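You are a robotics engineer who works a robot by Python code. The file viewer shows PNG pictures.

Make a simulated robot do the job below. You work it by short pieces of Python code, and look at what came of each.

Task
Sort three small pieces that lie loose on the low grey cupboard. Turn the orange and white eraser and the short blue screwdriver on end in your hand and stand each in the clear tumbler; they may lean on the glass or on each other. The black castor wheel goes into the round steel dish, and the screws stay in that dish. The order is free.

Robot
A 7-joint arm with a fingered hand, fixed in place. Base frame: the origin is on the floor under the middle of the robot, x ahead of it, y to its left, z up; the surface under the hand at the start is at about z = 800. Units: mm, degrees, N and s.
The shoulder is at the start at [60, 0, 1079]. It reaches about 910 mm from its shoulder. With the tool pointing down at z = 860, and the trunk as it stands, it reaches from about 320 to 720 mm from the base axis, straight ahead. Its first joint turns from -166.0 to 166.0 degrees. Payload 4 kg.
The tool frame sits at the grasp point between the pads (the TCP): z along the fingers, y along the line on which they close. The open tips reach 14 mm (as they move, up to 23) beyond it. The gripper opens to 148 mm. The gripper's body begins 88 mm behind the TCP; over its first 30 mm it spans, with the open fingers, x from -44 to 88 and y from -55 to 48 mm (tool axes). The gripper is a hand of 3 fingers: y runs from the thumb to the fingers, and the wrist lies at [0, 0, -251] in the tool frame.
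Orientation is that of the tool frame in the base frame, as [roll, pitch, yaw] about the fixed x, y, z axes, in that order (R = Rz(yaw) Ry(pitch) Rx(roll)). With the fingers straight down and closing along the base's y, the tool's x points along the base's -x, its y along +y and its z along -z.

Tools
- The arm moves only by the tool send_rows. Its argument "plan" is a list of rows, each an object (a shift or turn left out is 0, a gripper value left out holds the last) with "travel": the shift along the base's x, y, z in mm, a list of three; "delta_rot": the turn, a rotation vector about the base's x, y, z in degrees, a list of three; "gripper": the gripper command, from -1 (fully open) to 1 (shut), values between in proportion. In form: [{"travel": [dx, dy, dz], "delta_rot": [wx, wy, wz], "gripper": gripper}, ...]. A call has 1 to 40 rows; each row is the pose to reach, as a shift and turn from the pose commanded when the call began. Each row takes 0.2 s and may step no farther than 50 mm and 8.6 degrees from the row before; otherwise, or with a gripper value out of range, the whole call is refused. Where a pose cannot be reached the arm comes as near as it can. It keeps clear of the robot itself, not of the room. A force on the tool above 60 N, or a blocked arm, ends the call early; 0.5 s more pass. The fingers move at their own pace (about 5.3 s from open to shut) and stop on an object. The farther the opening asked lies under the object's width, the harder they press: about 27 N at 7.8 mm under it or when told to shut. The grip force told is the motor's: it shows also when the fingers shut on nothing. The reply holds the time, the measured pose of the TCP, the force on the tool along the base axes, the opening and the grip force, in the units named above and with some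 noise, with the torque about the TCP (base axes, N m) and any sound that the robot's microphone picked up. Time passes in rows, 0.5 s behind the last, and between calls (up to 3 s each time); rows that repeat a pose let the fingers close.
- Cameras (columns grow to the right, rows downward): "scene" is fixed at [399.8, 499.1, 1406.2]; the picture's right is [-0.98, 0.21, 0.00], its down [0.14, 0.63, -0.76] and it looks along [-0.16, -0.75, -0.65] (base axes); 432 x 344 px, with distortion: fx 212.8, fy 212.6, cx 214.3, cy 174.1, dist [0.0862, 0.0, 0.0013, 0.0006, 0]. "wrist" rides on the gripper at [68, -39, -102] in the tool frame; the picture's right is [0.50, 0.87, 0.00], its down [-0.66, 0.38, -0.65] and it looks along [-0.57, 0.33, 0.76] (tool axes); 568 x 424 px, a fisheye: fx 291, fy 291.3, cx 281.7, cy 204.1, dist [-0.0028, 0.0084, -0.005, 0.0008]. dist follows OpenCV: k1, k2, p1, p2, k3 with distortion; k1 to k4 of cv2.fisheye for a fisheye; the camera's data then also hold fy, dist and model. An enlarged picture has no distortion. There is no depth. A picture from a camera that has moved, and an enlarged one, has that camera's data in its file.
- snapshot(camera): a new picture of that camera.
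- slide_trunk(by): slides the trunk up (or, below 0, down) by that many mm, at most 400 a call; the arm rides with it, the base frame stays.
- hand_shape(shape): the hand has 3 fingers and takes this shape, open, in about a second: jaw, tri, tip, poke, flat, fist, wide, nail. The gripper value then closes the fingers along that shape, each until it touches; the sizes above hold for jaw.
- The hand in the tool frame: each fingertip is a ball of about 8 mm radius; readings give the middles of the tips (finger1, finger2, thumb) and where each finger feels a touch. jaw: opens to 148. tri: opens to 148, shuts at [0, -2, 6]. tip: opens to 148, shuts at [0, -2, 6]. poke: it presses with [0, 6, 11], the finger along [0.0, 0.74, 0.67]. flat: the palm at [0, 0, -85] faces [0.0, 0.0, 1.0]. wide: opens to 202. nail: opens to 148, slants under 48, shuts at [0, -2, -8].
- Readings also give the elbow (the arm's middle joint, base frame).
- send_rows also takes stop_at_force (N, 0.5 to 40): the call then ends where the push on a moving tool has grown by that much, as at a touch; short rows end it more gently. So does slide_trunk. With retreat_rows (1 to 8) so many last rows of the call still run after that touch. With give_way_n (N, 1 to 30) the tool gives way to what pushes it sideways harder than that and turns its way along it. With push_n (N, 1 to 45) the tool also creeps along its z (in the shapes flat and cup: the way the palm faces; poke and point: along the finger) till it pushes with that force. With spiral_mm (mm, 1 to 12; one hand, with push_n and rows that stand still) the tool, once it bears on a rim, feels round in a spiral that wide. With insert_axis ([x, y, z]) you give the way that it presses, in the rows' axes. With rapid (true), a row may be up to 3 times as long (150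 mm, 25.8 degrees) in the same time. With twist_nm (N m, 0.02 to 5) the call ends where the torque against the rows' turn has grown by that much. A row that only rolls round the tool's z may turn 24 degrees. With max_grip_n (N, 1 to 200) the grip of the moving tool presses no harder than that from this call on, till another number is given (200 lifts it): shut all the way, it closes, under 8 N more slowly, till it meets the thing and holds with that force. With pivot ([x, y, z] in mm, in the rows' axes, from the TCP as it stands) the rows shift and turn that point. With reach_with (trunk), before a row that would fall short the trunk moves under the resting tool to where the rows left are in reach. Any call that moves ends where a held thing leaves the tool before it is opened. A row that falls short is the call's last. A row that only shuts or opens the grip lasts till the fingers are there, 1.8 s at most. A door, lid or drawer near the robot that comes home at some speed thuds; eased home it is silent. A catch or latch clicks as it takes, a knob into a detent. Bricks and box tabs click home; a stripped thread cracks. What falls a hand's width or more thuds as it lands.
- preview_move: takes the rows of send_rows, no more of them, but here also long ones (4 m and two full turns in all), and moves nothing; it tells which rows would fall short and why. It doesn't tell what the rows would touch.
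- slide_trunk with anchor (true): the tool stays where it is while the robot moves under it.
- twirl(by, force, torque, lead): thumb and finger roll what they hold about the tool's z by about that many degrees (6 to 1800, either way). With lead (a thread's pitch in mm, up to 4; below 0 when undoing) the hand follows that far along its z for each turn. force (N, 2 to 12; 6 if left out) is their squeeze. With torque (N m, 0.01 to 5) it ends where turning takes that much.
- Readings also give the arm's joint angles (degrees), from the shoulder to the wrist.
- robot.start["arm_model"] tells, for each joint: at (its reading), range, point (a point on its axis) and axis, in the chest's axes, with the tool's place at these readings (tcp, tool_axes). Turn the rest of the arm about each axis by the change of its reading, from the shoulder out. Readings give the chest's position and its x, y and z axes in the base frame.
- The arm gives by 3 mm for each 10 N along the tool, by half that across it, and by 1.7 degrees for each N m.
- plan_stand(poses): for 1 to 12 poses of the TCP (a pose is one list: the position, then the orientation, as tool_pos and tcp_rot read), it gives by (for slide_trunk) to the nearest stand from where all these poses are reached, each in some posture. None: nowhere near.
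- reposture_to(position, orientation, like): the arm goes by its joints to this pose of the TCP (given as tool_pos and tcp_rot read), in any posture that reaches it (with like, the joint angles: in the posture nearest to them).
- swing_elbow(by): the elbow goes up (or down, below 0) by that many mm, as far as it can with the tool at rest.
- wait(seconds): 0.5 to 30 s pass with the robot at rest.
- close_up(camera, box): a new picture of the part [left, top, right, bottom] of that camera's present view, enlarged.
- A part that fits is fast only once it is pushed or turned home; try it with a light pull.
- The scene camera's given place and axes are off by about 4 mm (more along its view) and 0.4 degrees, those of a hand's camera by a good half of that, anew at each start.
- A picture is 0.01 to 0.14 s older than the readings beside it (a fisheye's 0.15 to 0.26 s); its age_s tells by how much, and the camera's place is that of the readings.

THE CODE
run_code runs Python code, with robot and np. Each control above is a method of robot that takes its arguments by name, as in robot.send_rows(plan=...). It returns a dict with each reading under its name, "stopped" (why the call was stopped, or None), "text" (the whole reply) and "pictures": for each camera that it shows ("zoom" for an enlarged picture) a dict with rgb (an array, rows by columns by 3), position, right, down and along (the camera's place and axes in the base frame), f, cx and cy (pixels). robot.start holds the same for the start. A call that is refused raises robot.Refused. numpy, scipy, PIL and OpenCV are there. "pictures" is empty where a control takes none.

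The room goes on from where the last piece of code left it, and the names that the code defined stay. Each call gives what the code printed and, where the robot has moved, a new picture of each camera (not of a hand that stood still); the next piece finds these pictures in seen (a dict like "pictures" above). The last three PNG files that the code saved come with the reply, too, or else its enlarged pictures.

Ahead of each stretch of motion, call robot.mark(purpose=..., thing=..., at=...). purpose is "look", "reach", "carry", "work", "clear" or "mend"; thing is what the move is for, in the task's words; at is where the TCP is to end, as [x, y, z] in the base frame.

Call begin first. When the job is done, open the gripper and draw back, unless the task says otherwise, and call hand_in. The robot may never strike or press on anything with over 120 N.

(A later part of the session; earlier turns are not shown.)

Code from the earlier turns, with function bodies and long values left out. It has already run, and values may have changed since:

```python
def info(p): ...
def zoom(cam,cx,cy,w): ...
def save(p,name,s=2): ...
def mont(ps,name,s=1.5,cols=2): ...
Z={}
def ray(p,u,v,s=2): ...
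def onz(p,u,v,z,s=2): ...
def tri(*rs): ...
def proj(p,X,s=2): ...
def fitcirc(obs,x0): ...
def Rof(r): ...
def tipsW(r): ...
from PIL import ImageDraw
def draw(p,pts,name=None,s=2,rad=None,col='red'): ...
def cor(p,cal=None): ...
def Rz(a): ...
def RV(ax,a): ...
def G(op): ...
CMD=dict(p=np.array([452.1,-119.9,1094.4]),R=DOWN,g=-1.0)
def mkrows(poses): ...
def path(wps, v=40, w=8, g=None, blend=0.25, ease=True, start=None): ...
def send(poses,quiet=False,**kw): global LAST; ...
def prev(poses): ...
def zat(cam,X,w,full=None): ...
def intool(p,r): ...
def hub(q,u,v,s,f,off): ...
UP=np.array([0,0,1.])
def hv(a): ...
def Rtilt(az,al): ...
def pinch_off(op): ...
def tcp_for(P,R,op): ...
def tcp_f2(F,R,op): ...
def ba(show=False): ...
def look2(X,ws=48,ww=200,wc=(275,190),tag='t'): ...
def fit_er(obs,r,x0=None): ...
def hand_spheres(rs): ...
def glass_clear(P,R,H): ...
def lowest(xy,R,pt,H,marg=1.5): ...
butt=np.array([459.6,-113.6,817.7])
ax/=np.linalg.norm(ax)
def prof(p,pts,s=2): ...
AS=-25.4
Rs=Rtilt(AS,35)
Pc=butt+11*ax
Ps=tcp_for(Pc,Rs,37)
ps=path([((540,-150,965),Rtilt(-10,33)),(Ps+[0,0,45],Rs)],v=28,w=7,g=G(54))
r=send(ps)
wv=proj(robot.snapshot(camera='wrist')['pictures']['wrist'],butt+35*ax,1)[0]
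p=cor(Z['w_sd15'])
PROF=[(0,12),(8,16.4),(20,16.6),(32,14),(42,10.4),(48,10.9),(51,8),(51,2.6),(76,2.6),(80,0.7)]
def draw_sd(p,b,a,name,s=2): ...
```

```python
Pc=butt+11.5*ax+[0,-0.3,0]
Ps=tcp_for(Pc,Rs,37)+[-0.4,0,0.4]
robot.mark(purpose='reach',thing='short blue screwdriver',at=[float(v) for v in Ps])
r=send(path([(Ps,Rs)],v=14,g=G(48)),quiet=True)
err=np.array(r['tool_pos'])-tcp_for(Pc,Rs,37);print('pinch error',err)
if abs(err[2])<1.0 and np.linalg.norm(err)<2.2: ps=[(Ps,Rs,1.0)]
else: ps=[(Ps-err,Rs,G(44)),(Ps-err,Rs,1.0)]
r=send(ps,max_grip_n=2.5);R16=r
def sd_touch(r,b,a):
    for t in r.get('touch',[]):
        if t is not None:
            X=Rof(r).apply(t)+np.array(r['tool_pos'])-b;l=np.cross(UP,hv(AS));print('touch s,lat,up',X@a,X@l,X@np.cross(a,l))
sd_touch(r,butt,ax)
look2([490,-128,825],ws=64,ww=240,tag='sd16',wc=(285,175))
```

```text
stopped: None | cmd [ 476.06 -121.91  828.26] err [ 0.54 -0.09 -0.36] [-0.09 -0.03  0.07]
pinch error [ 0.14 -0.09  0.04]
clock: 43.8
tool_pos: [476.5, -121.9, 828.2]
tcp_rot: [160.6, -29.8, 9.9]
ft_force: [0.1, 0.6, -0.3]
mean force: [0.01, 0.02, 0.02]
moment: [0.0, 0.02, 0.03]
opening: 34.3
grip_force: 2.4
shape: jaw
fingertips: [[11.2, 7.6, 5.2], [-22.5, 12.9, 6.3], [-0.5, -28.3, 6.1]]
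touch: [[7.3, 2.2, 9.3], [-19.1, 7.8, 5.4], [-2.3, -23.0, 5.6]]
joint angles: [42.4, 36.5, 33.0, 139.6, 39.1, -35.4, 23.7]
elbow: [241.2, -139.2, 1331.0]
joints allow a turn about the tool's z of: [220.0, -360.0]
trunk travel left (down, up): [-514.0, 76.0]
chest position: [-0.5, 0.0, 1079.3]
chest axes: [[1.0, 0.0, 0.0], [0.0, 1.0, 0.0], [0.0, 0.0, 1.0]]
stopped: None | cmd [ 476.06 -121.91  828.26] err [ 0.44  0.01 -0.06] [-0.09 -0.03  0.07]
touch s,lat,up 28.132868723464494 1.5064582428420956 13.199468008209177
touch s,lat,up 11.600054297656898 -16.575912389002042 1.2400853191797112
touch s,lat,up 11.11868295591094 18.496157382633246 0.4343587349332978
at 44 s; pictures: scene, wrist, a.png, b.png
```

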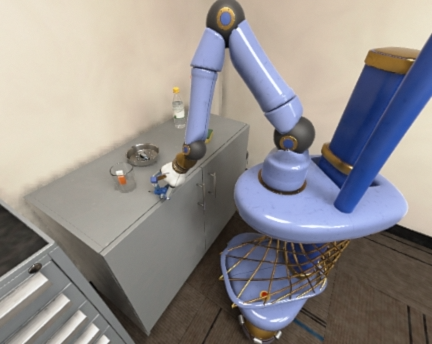

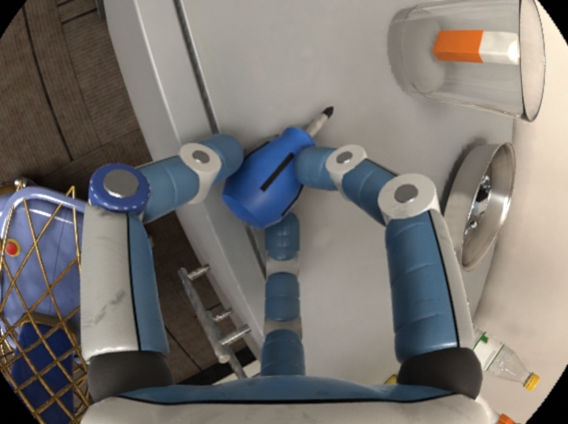

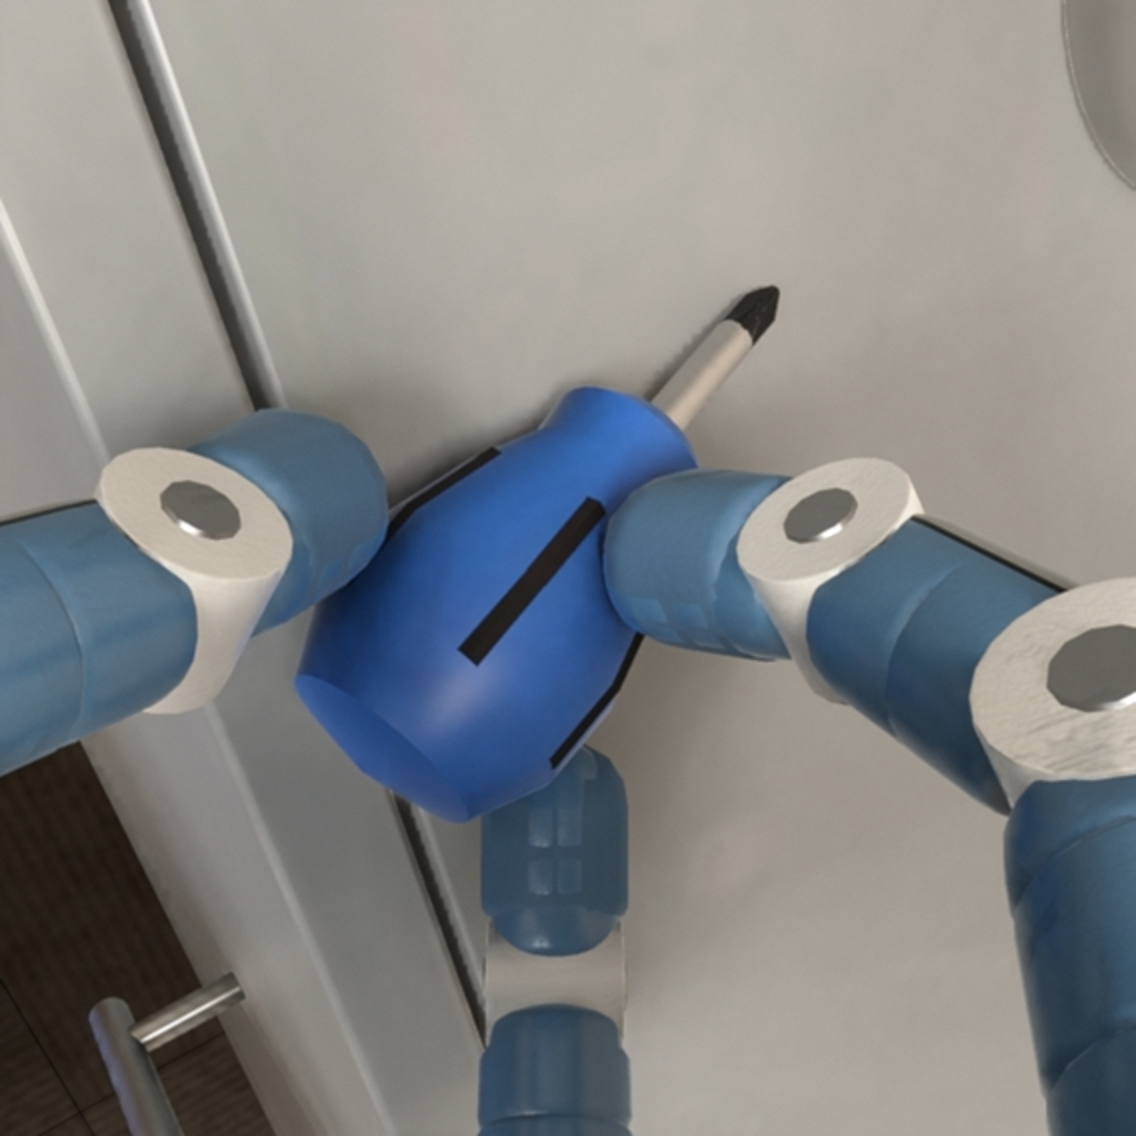

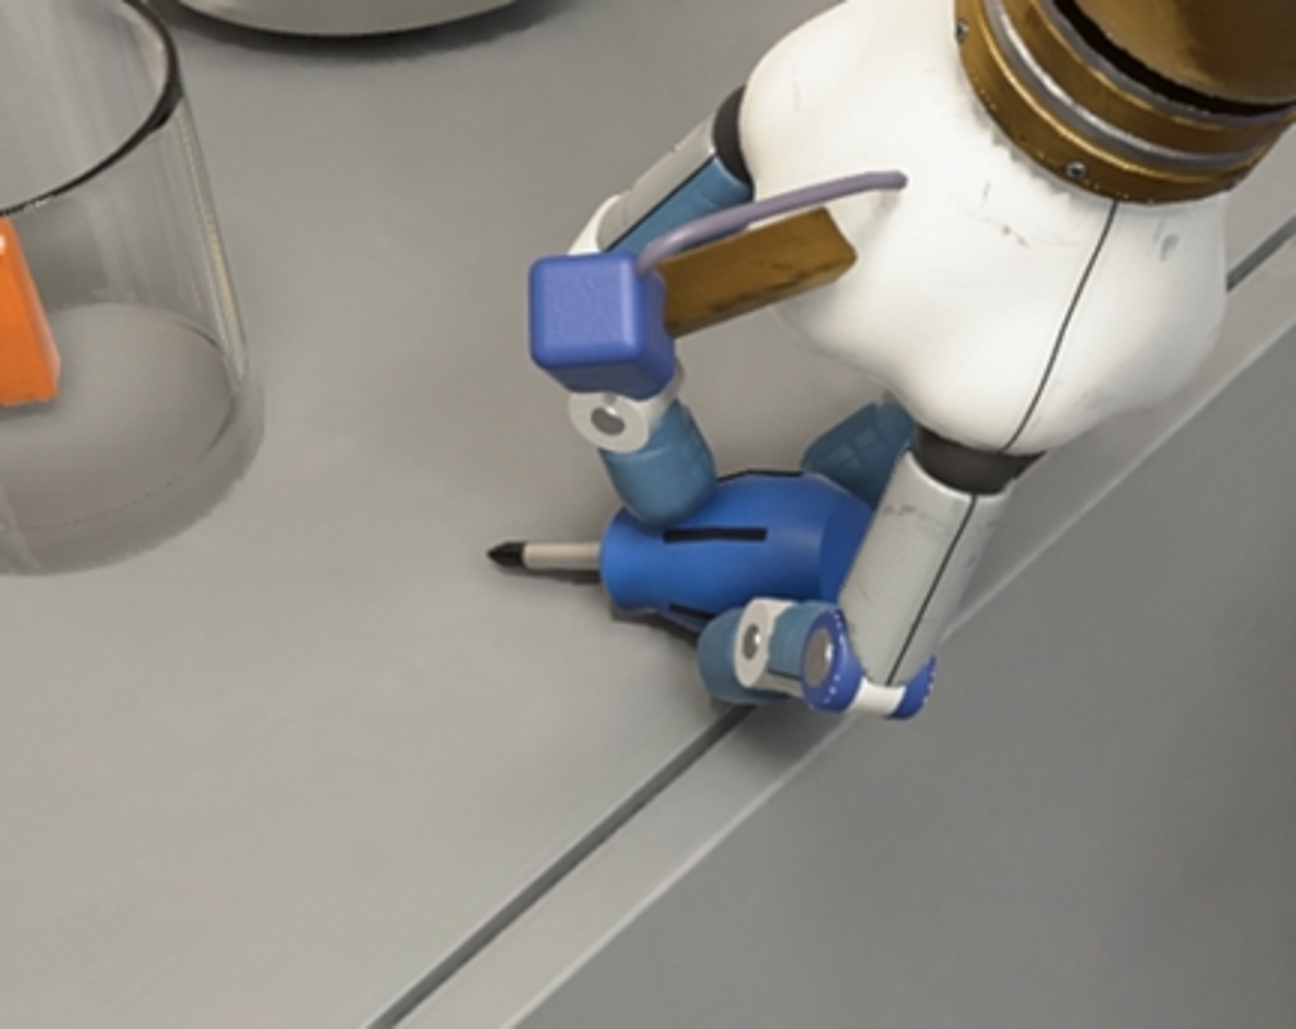

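```python
P0=CMD['p'].copy();L_=68.5;e0=np.radians(11.8)
def arc(el): el=np.radians(el);return P0+hv(AS)*L_*(np.cos(e0)-np.cos(el))+UP*L_*(np.sin(el)-np.sin(e0))
robot.mark(purpose='work',thing='short blue screwdriver',at=[float(v) for v in arc(42)])
r=send([(arc(el),Rs,1.0) for el in (13.5,16,20,25,30,35,39,42)]);R17=r
look2([500,-133,840],ws=64,ww=240,tag='sd17',wc=(275,175))
```

```text
clock: 45.9
tool_pos: [490.8, -128.6, 859.7]
tcp_rot: [160.6, -29.8, 9.9]
ft_force: [0.5, -1.2, -0.4]
moment: [0.01, 0.01, -0.03]
opening: 33.4
grip_force: 2.5
shape: jaw
fingertips: [[11.1, 5.9, 4.7], [-21.1, 13.6, 5.5], [-0.5, -28.3, 6.1]]
touch: [[4.8, 3.2, 8.1], [-18.7, 7.7, 6.1], [-2.6, -22.0, 4.9]]
joint angles: [40.8, 29.8, 31.2, 137.3, 45.7, -27.5, 18.9]
elbow: [220.4, -114.1, 1356.6]
joints allow a turn about the tool's z of: [220.0, -360.0]
trunk travel left (down, up): [-514.0, 76.0]
chest position: [-0.5, 0.0, 1079.3]
chest axes: [[1.0, 0.0, -0.0001], [0.0, 1.0, 0.0], [0.0001, 0.0, 1.0]]
stopped: None | cmd [ 490.65 -128.84  860.08] err [ 0.15  0.24 -0.38] [-0.09 -0.03  0.07]
at 46 s; pictures: scene, wrist, a.png, b.png
```

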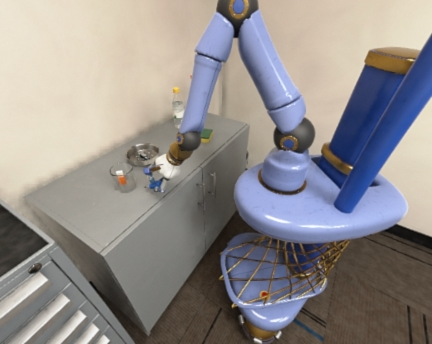

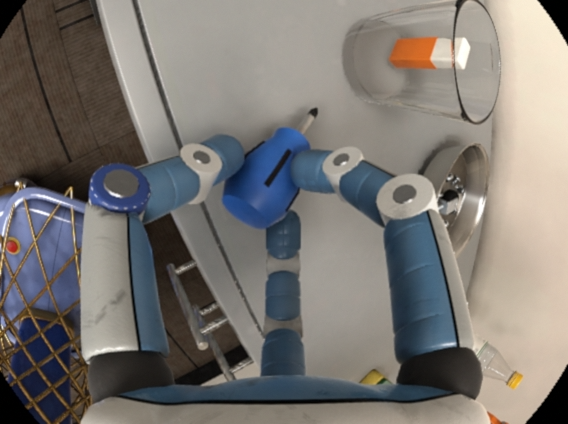

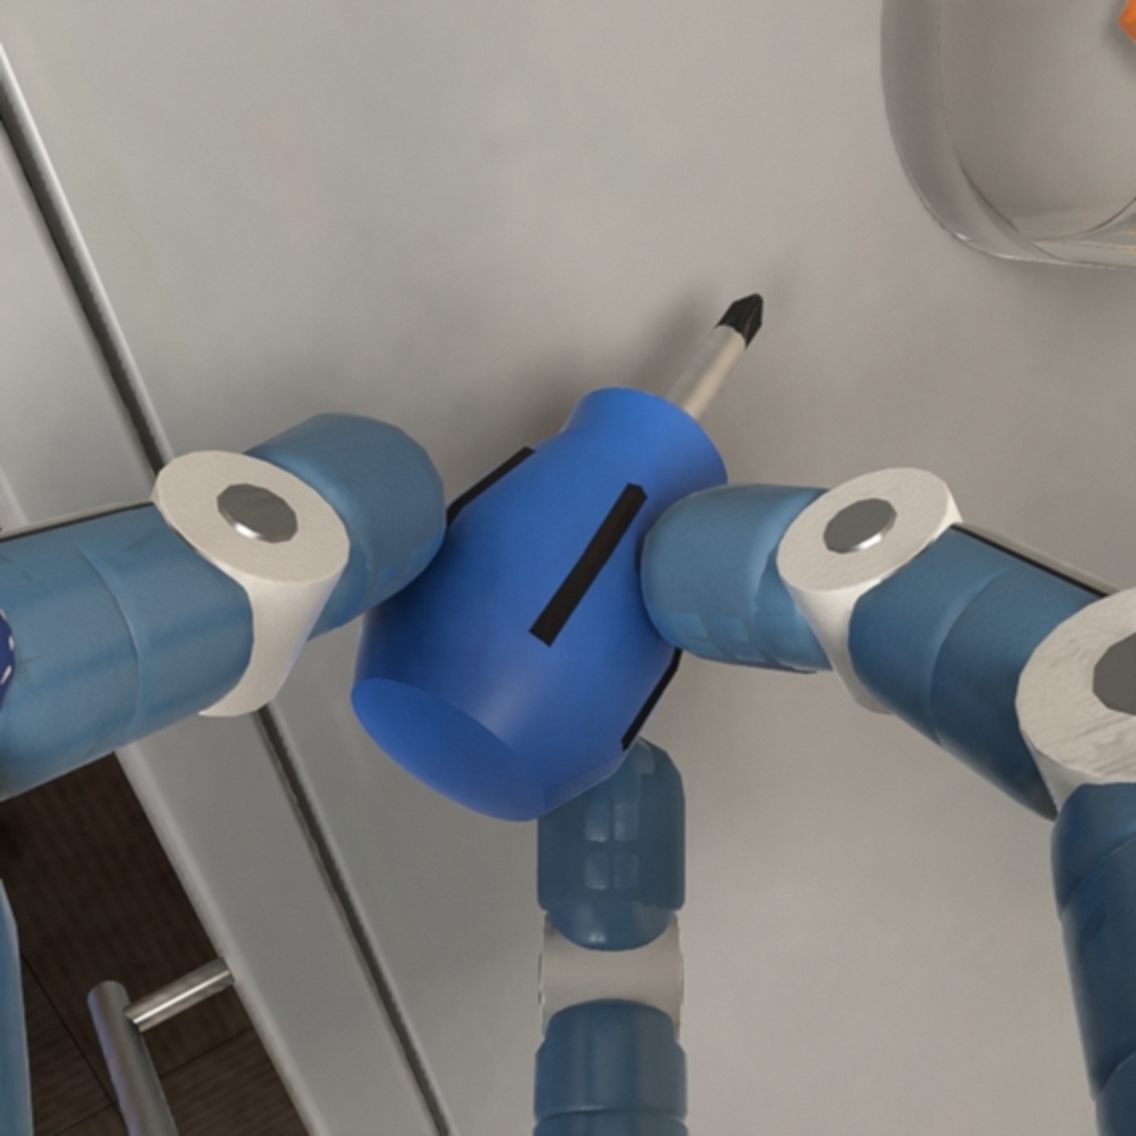

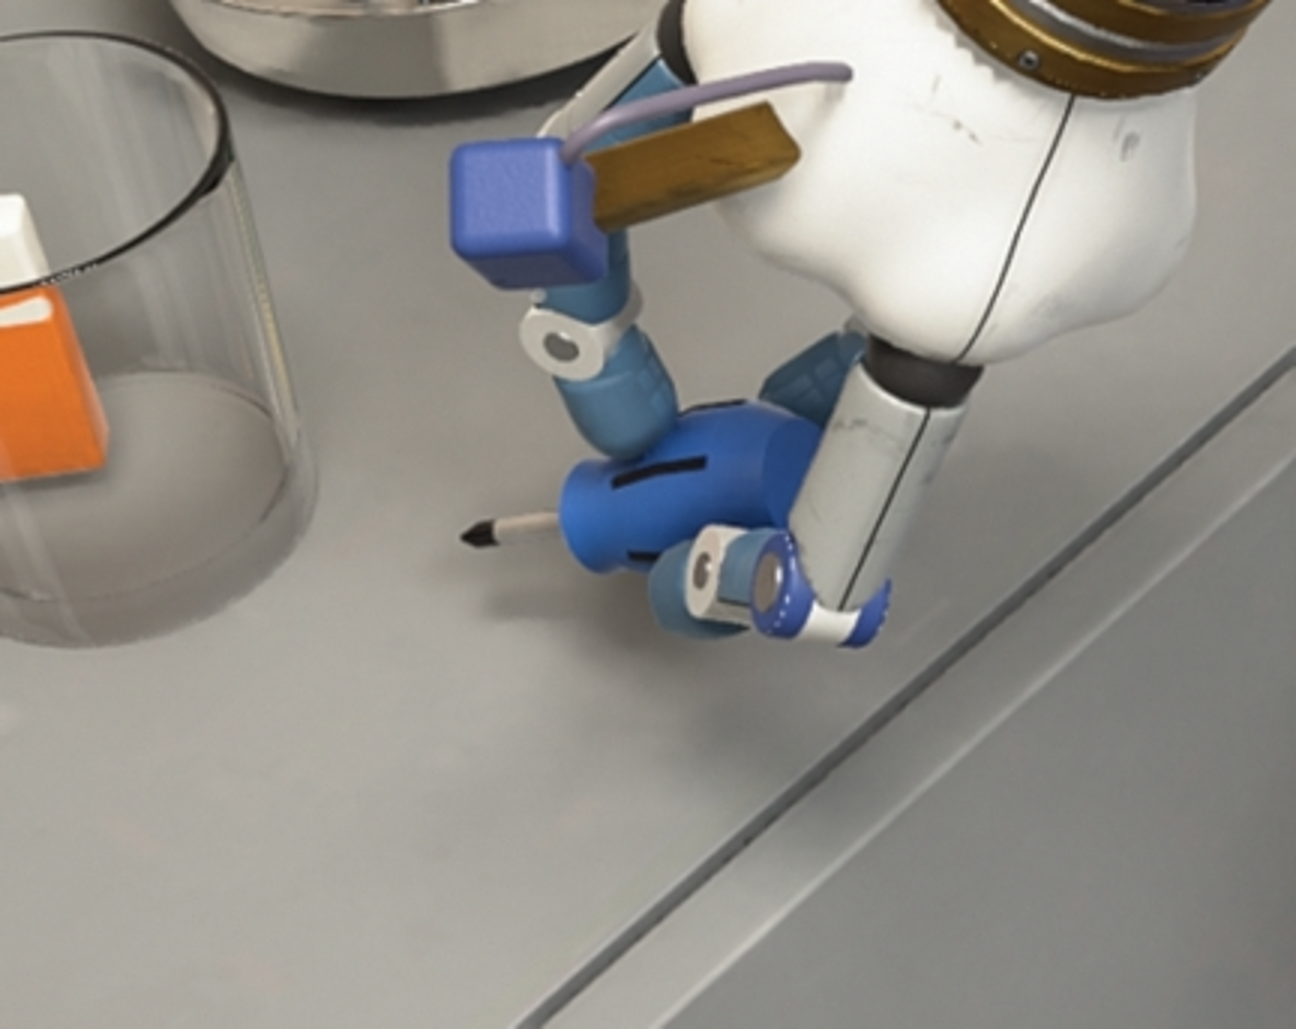

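```python
robot.mark(purpose='work',thing='short blue screwdriver',at=[float(v) for v in arc(52)])
r=send([(arc(el),Rs,1.0) for el in (43,45,47.5,50,52)],max_grip_n=1);R18=r
look2([510,-137,845],ws=64,ww=240,tag='sd18',wc=(265,175))
```

```text
clock: 47.3
tool_pos: [498.9, -132.0, 868.7]
tcp_rot: [160.6, -29.8, 9.9]
ft_force: [0.3, -1.1, 1.5]
moment: [0.02, 0.01, -0.01]
opening: 32.0
grip_force: 0.9
shape: jaw
fingertips: [[10.7, 5.9, 5.7], [-23.2, 12.9, 5.6], [-0.5, -28.3, 6.1]]
joint angles: [39.8, 28.6, 29.9, 135.8, 48.1, -25.1, 16.7]
elbow: [216.6, -104.8, 1358.1]
joints allow a turn about the tool's z of: [220.0, -360.0]
trunk travel left (down, up): [-514.0, 76.0]
chest position: [-0.5, 0.0, 1079.3]
chest axes: [[1.0, 0.0, -0.0001], [0.0, 1.0, 0.0], [0.0001, 0.0, 1.0]]
stopped: None | cmd [ 498.54 -132.58  868.23] err [0.36 0.58 0.47] [-0.09 -0.03  0.07]
at 48 s; pictures: scene, wrist, a.png, b.png
```

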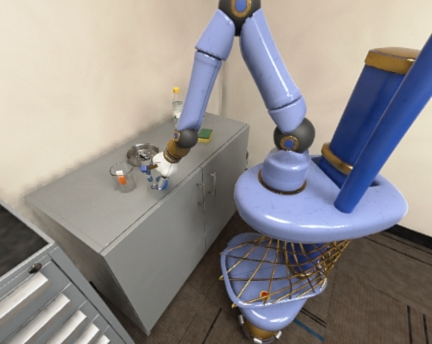

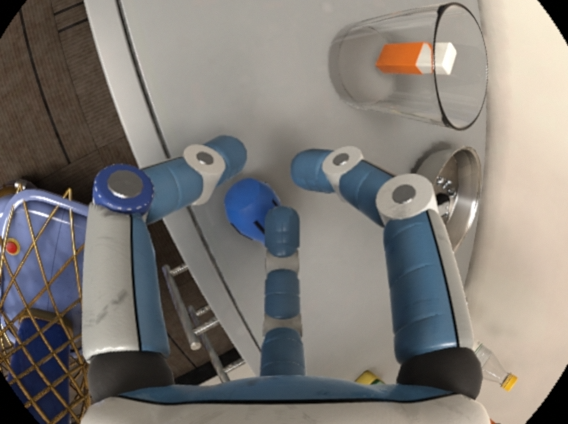

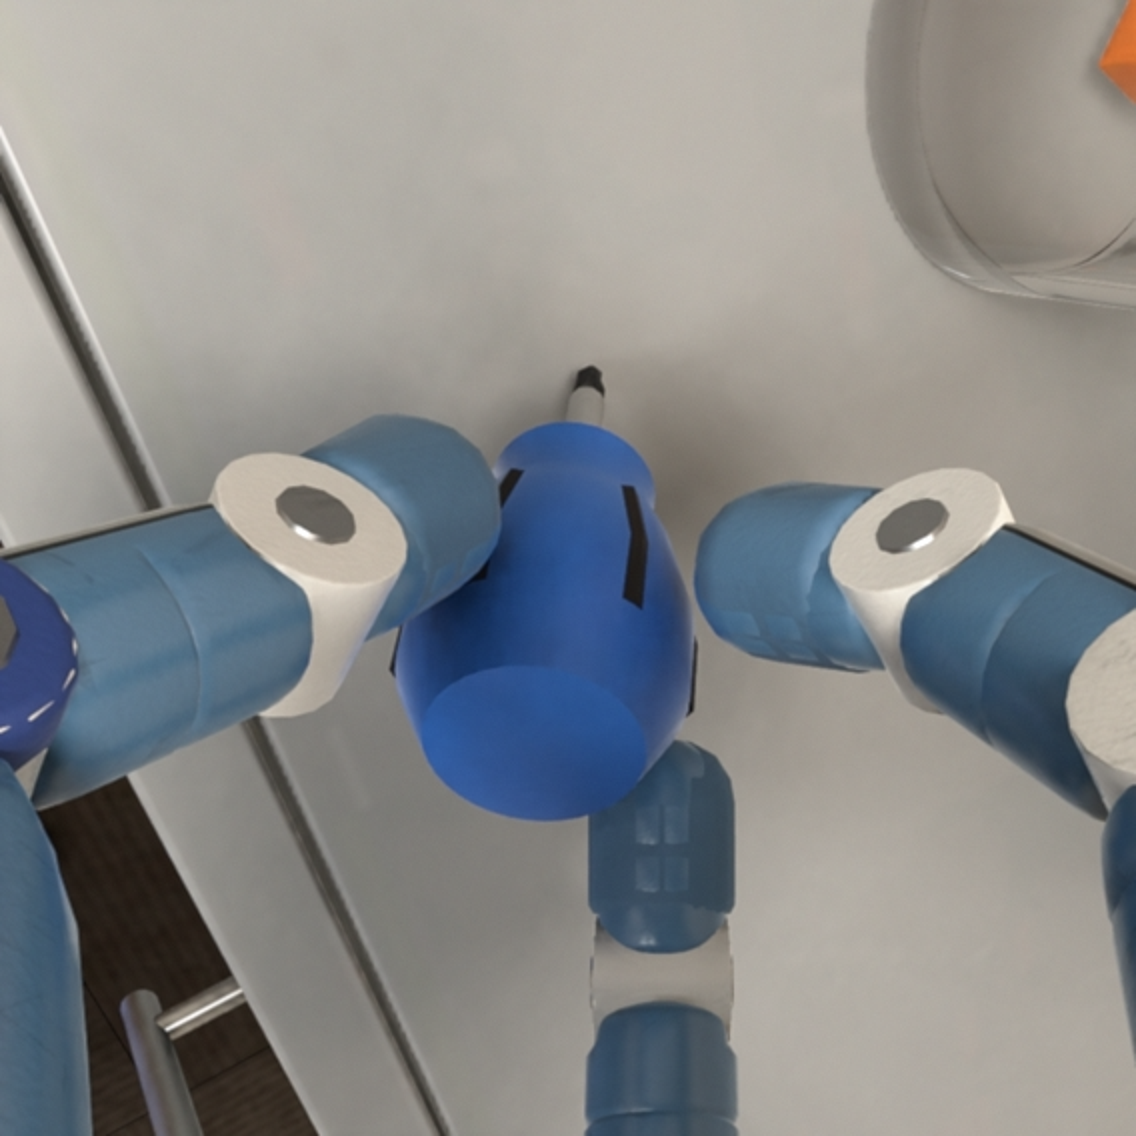

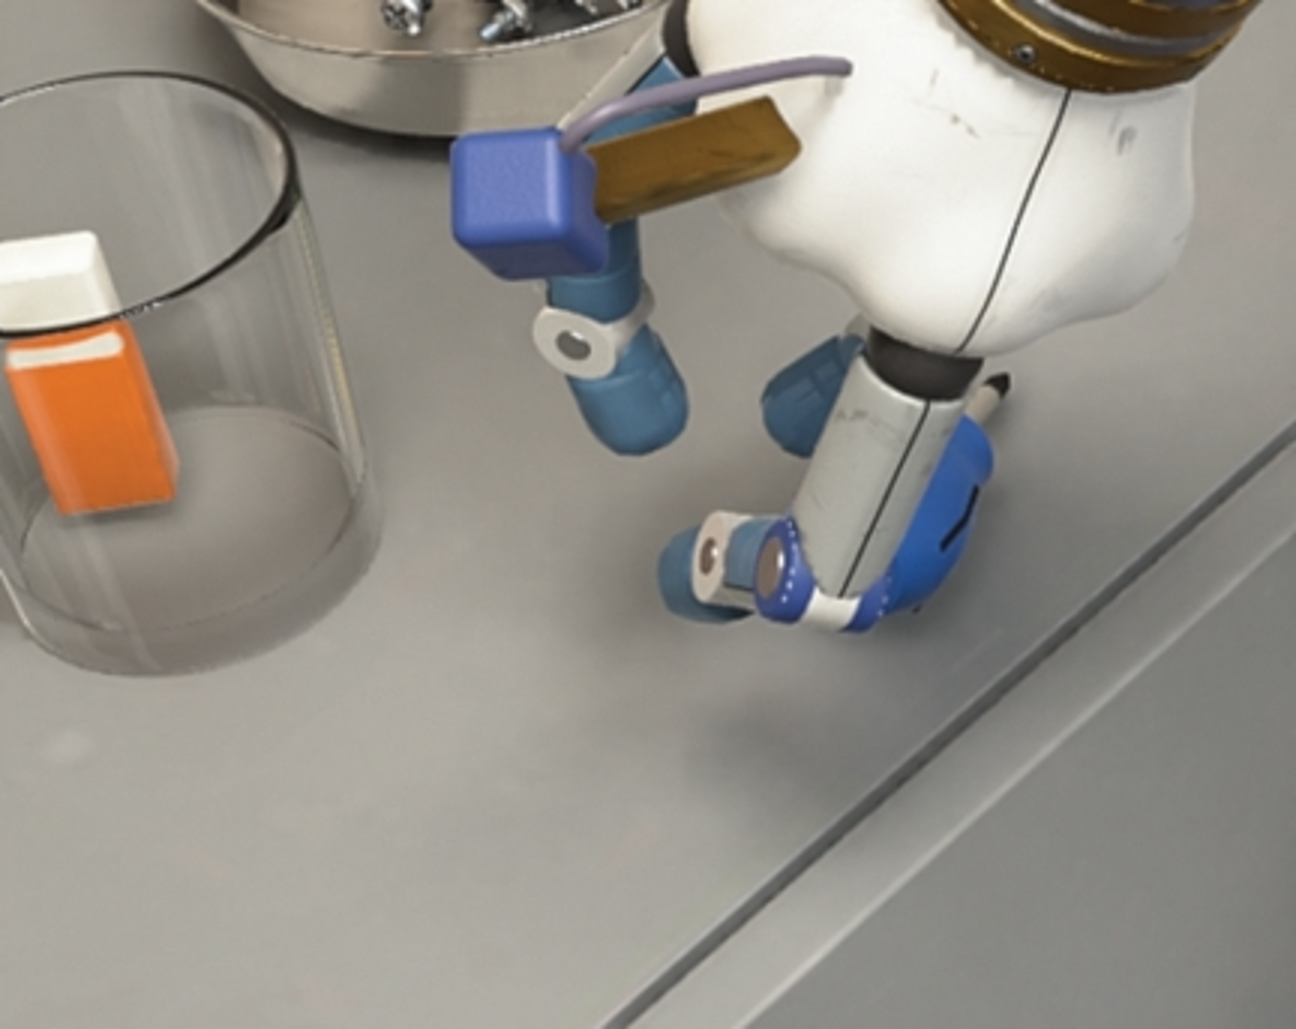

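```python
a=robot.snapshot(camera='wrist')['pictures']['wrist']
look2([480,-160,820],ws=64,ww=240,tag='sd19',wc=(280,220))
save(a,'c.png',2)
```

```text
at 49 s; pictures: a.png, b.png, c.png
```

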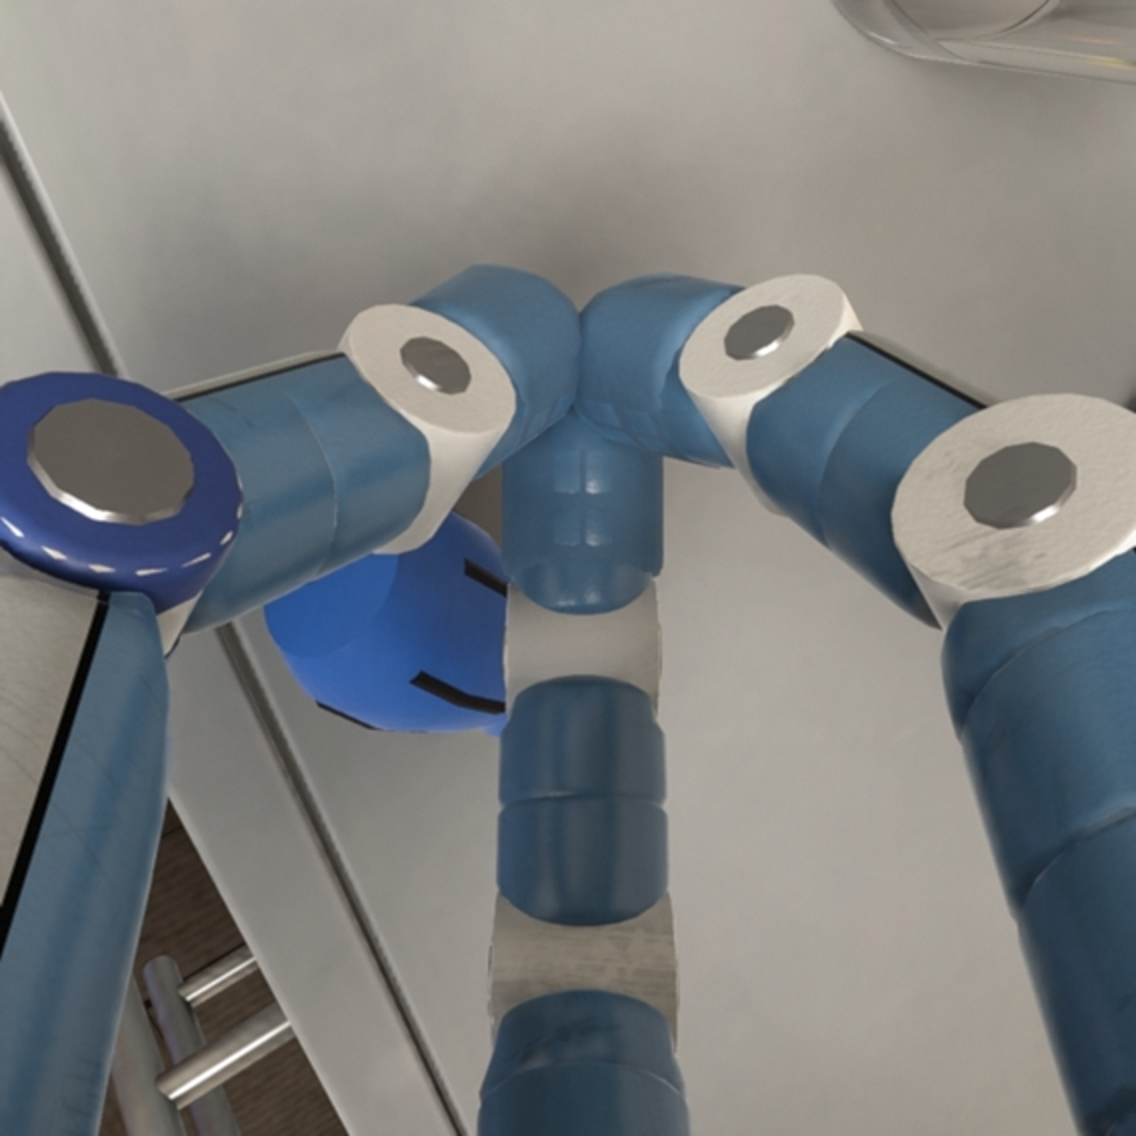

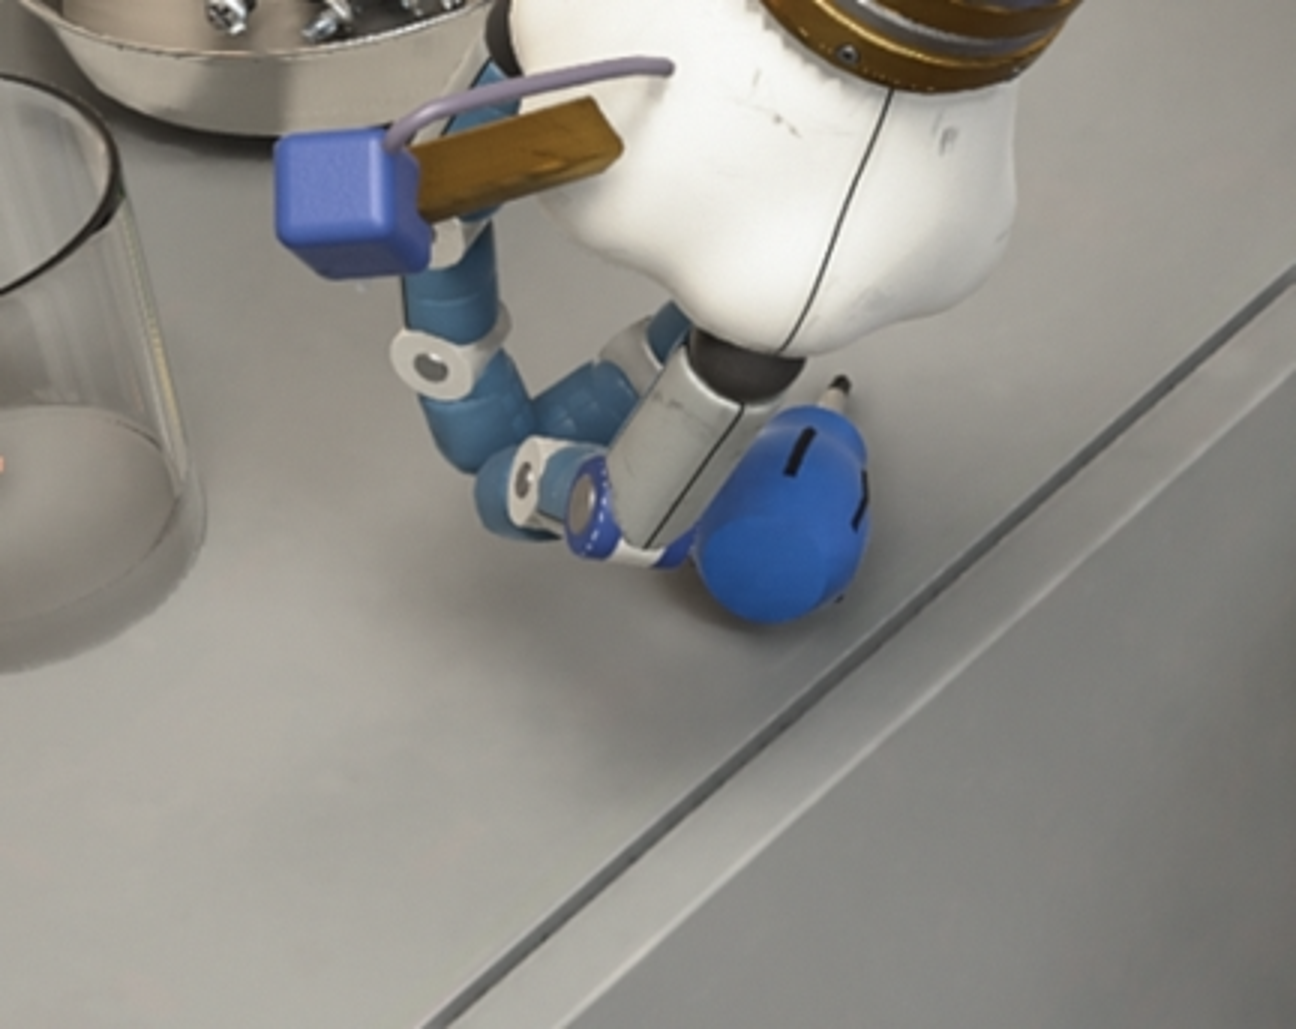

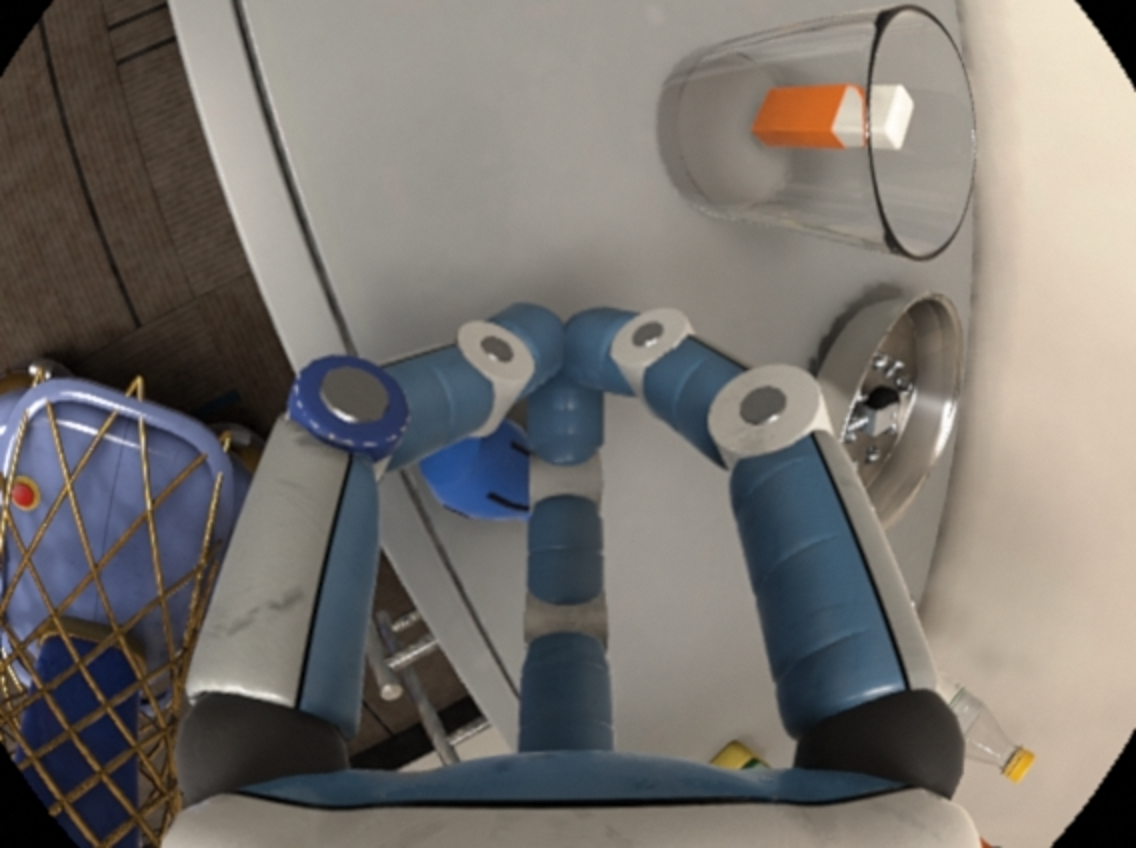

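```python
s_=cor(Z['s_sd19']);w_=cor(Z['w_sd19'])
tipP=onz(s_,843,378,801.3,3);butt=onz(s_,764,563,817.7,3);print(tipP,butt,np.linalg.norm(tipP-butt),onz(w_,333,585,817.7))
ax=(tipP-butt)/np.linalg.norm(tipP-butt);AS=np.degrees(np.arctan2(ax[1],ax[0]));print(AS)
draw_sd(w_,butt,ax,'a.png');draw_sd(s_,butt,ax,'b.png',3)
for al in (35,45,50):
    Rs=Rtilt(AS,al);Ps=tcp_for(butt+11.5*ax,Rs,37);wr=Ps+Rs.apply([0,0,-251]);print(al,Ps,wr,np.linalg.norm(wr-[60,0,1079.5]))
Rs=Rtilt(AS,45);Ps=tcp_for(butt+11.5*ax,Rs,37)
ps=path([(Ps+[0,0,48],Rs)],v=28,w=8,g=G(54))
r=robot.preview_move(plan=mkrows(ps+[(Ps,Rs,None)]));print(len(ps),r['text'])
```

```text
[ 447.05 -212.29  801.3 ] [ 463.64 -140.66  817.7 ] 75.33324719505815 [ 460.98 -139.24  817.7 ]
-103.0404612013566
35 [ 459.44 -158.81  827.71] [ 491.92  -18.56 1033.32] 434.7820989367027
45 [ 459.95 -156.59  828.81] [ 500.     16.32 1006.29] 446.3492762640474
50 [ 460.23 -155.41  829.2 ] [503.61  31.91 990.54] 453.56716931713396
11 every row is in reach
fingertips at the last pose, as now bent (base frame): [[458.0, -165.0, 828.0], [453.0, -157.0, 821.0], [467.0, -160.0, 821.0]]
at 49 s; pictures: scene, wrist, a.png, b.png
```

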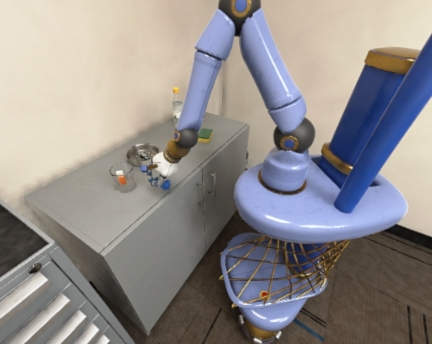

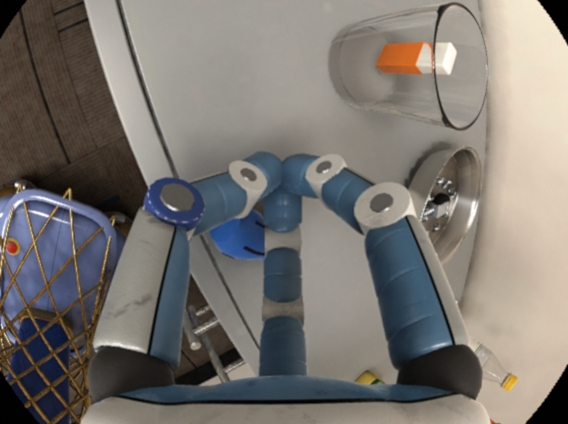

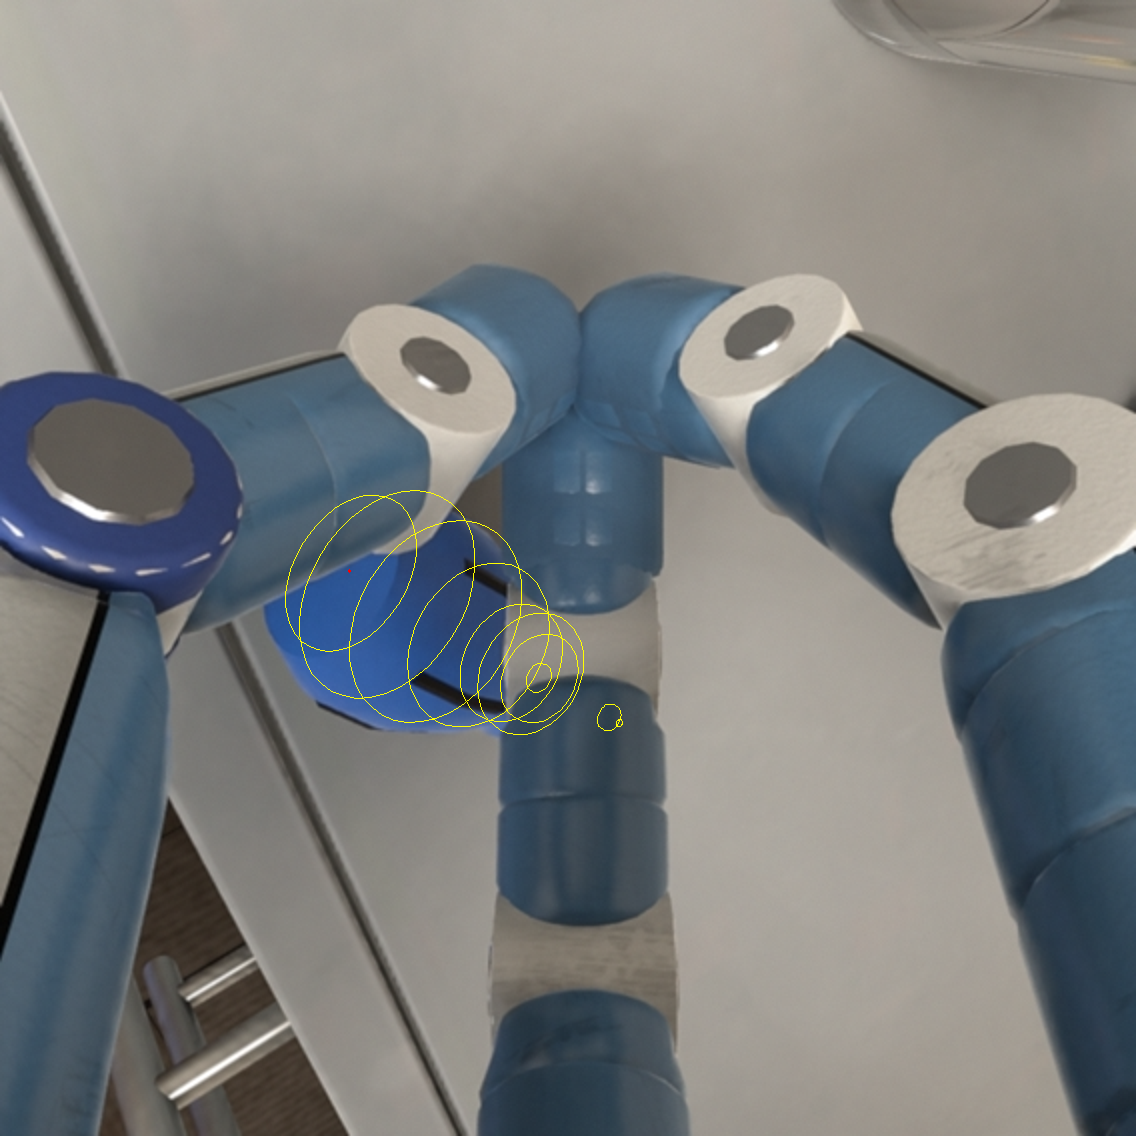

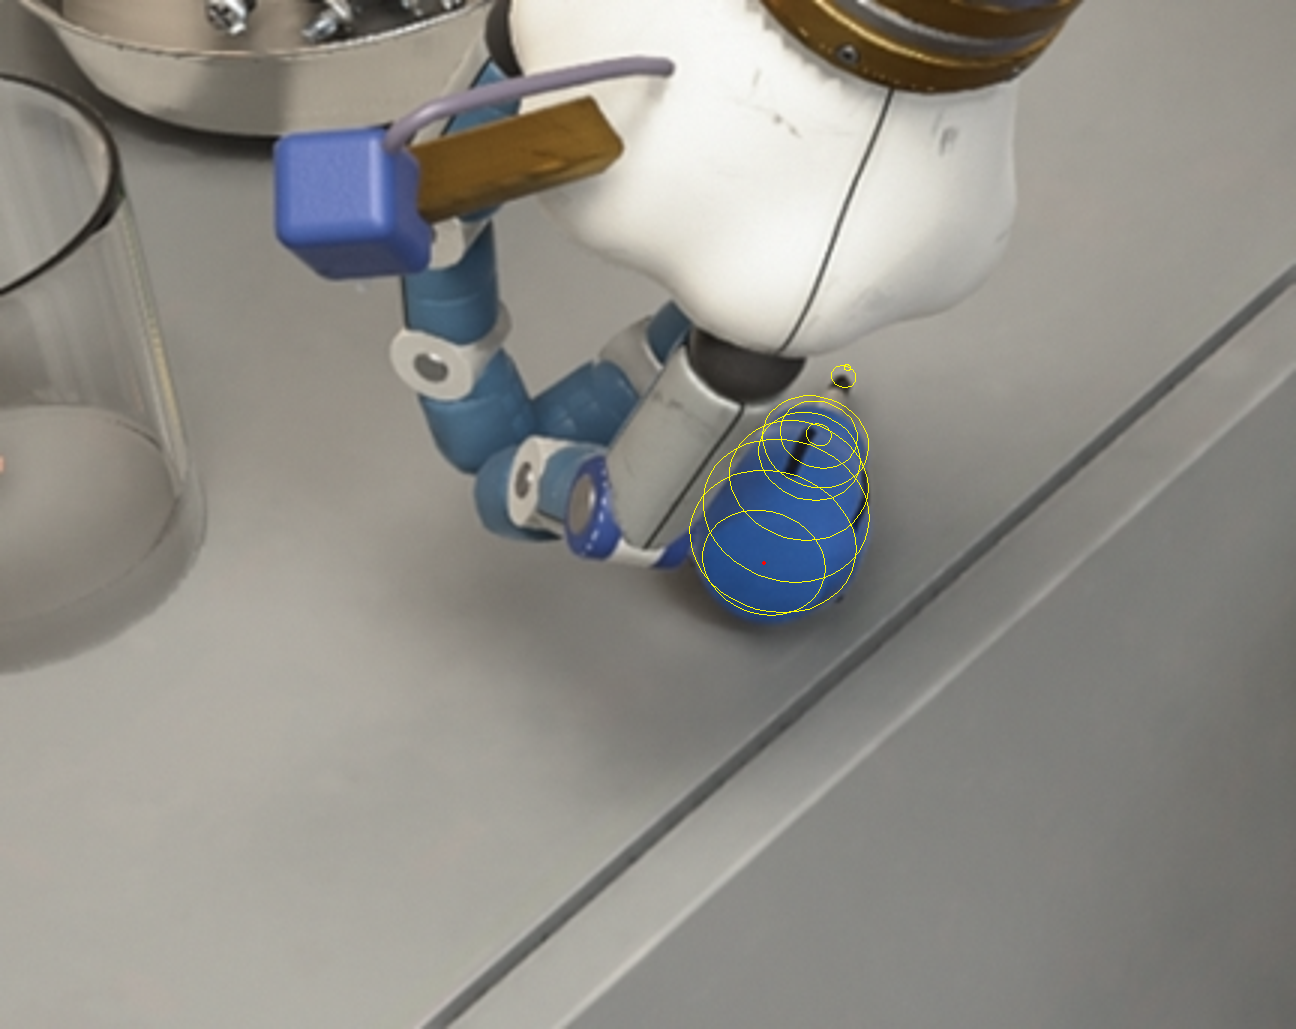

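```python
butt=np.array([462,-137.5,817.7]);AS=-102.;ax=hv(AS)*np.cos(e0)-UP*np.sin(e0)
AL=40
Rs=Rtilt(AS,AL);Ps=tcp_for(butt+11.5*ax,Rs,37)
robot.mark(purpose='mend',thing='short blue screwdriver',at=[float(v) for v in Ps])
r=send(path([(Ps+[0,0,44],Rs)],v=28,w=8,g=G(54)),max_grip_n=4);R20=r
look2(butt+35*ax+[0,0,15],ws=64,ww=230,tag='sd20',wc=(250,155))
draw_sd(cor(Z['w_sd20']),butt,ax,'a.png')
```

```text
clock: 51.9
tool_pos: [458.9, -155.1, 872.3]
tcp_rot: [157.2, -33.7, -64.9]
ft_force: [0.0, 0.8, -0.7]
moment: [0.02, 0.02, -0.01]
opening: 55.2
grip_force: 0.1
shape: jaw
fingertips: [[29.8, 16.7, 6.2], [-29.6, 17.9, 5.7], [0.5, -34.9, 5.9]]
joint angles: [21.5, 40.9, 27.1, 111.4, 115.3, -66.4, 30.4]
elbow: [295.1, -70.4, 1312.1]
joints allow a turn about the tool's z of: [150.0, -210.0]
trunk travel left (down, up): [-514.0, 76.0]
chest position: [-0.5, 0.1, 1079.1]
chest axes: [[1.0, 0.0, -0.0001], [0.0, 1.0, -0.0001], [0.0001, 0.0001, 1.0]]
stopped: None | cmd [ 458.35 -154.67  872.46] err [ 0.55 -0.43 -0.16] [0.1  0.08 0.07]
at 52 s; pictures: scene, wrist, b.png, a.png
```

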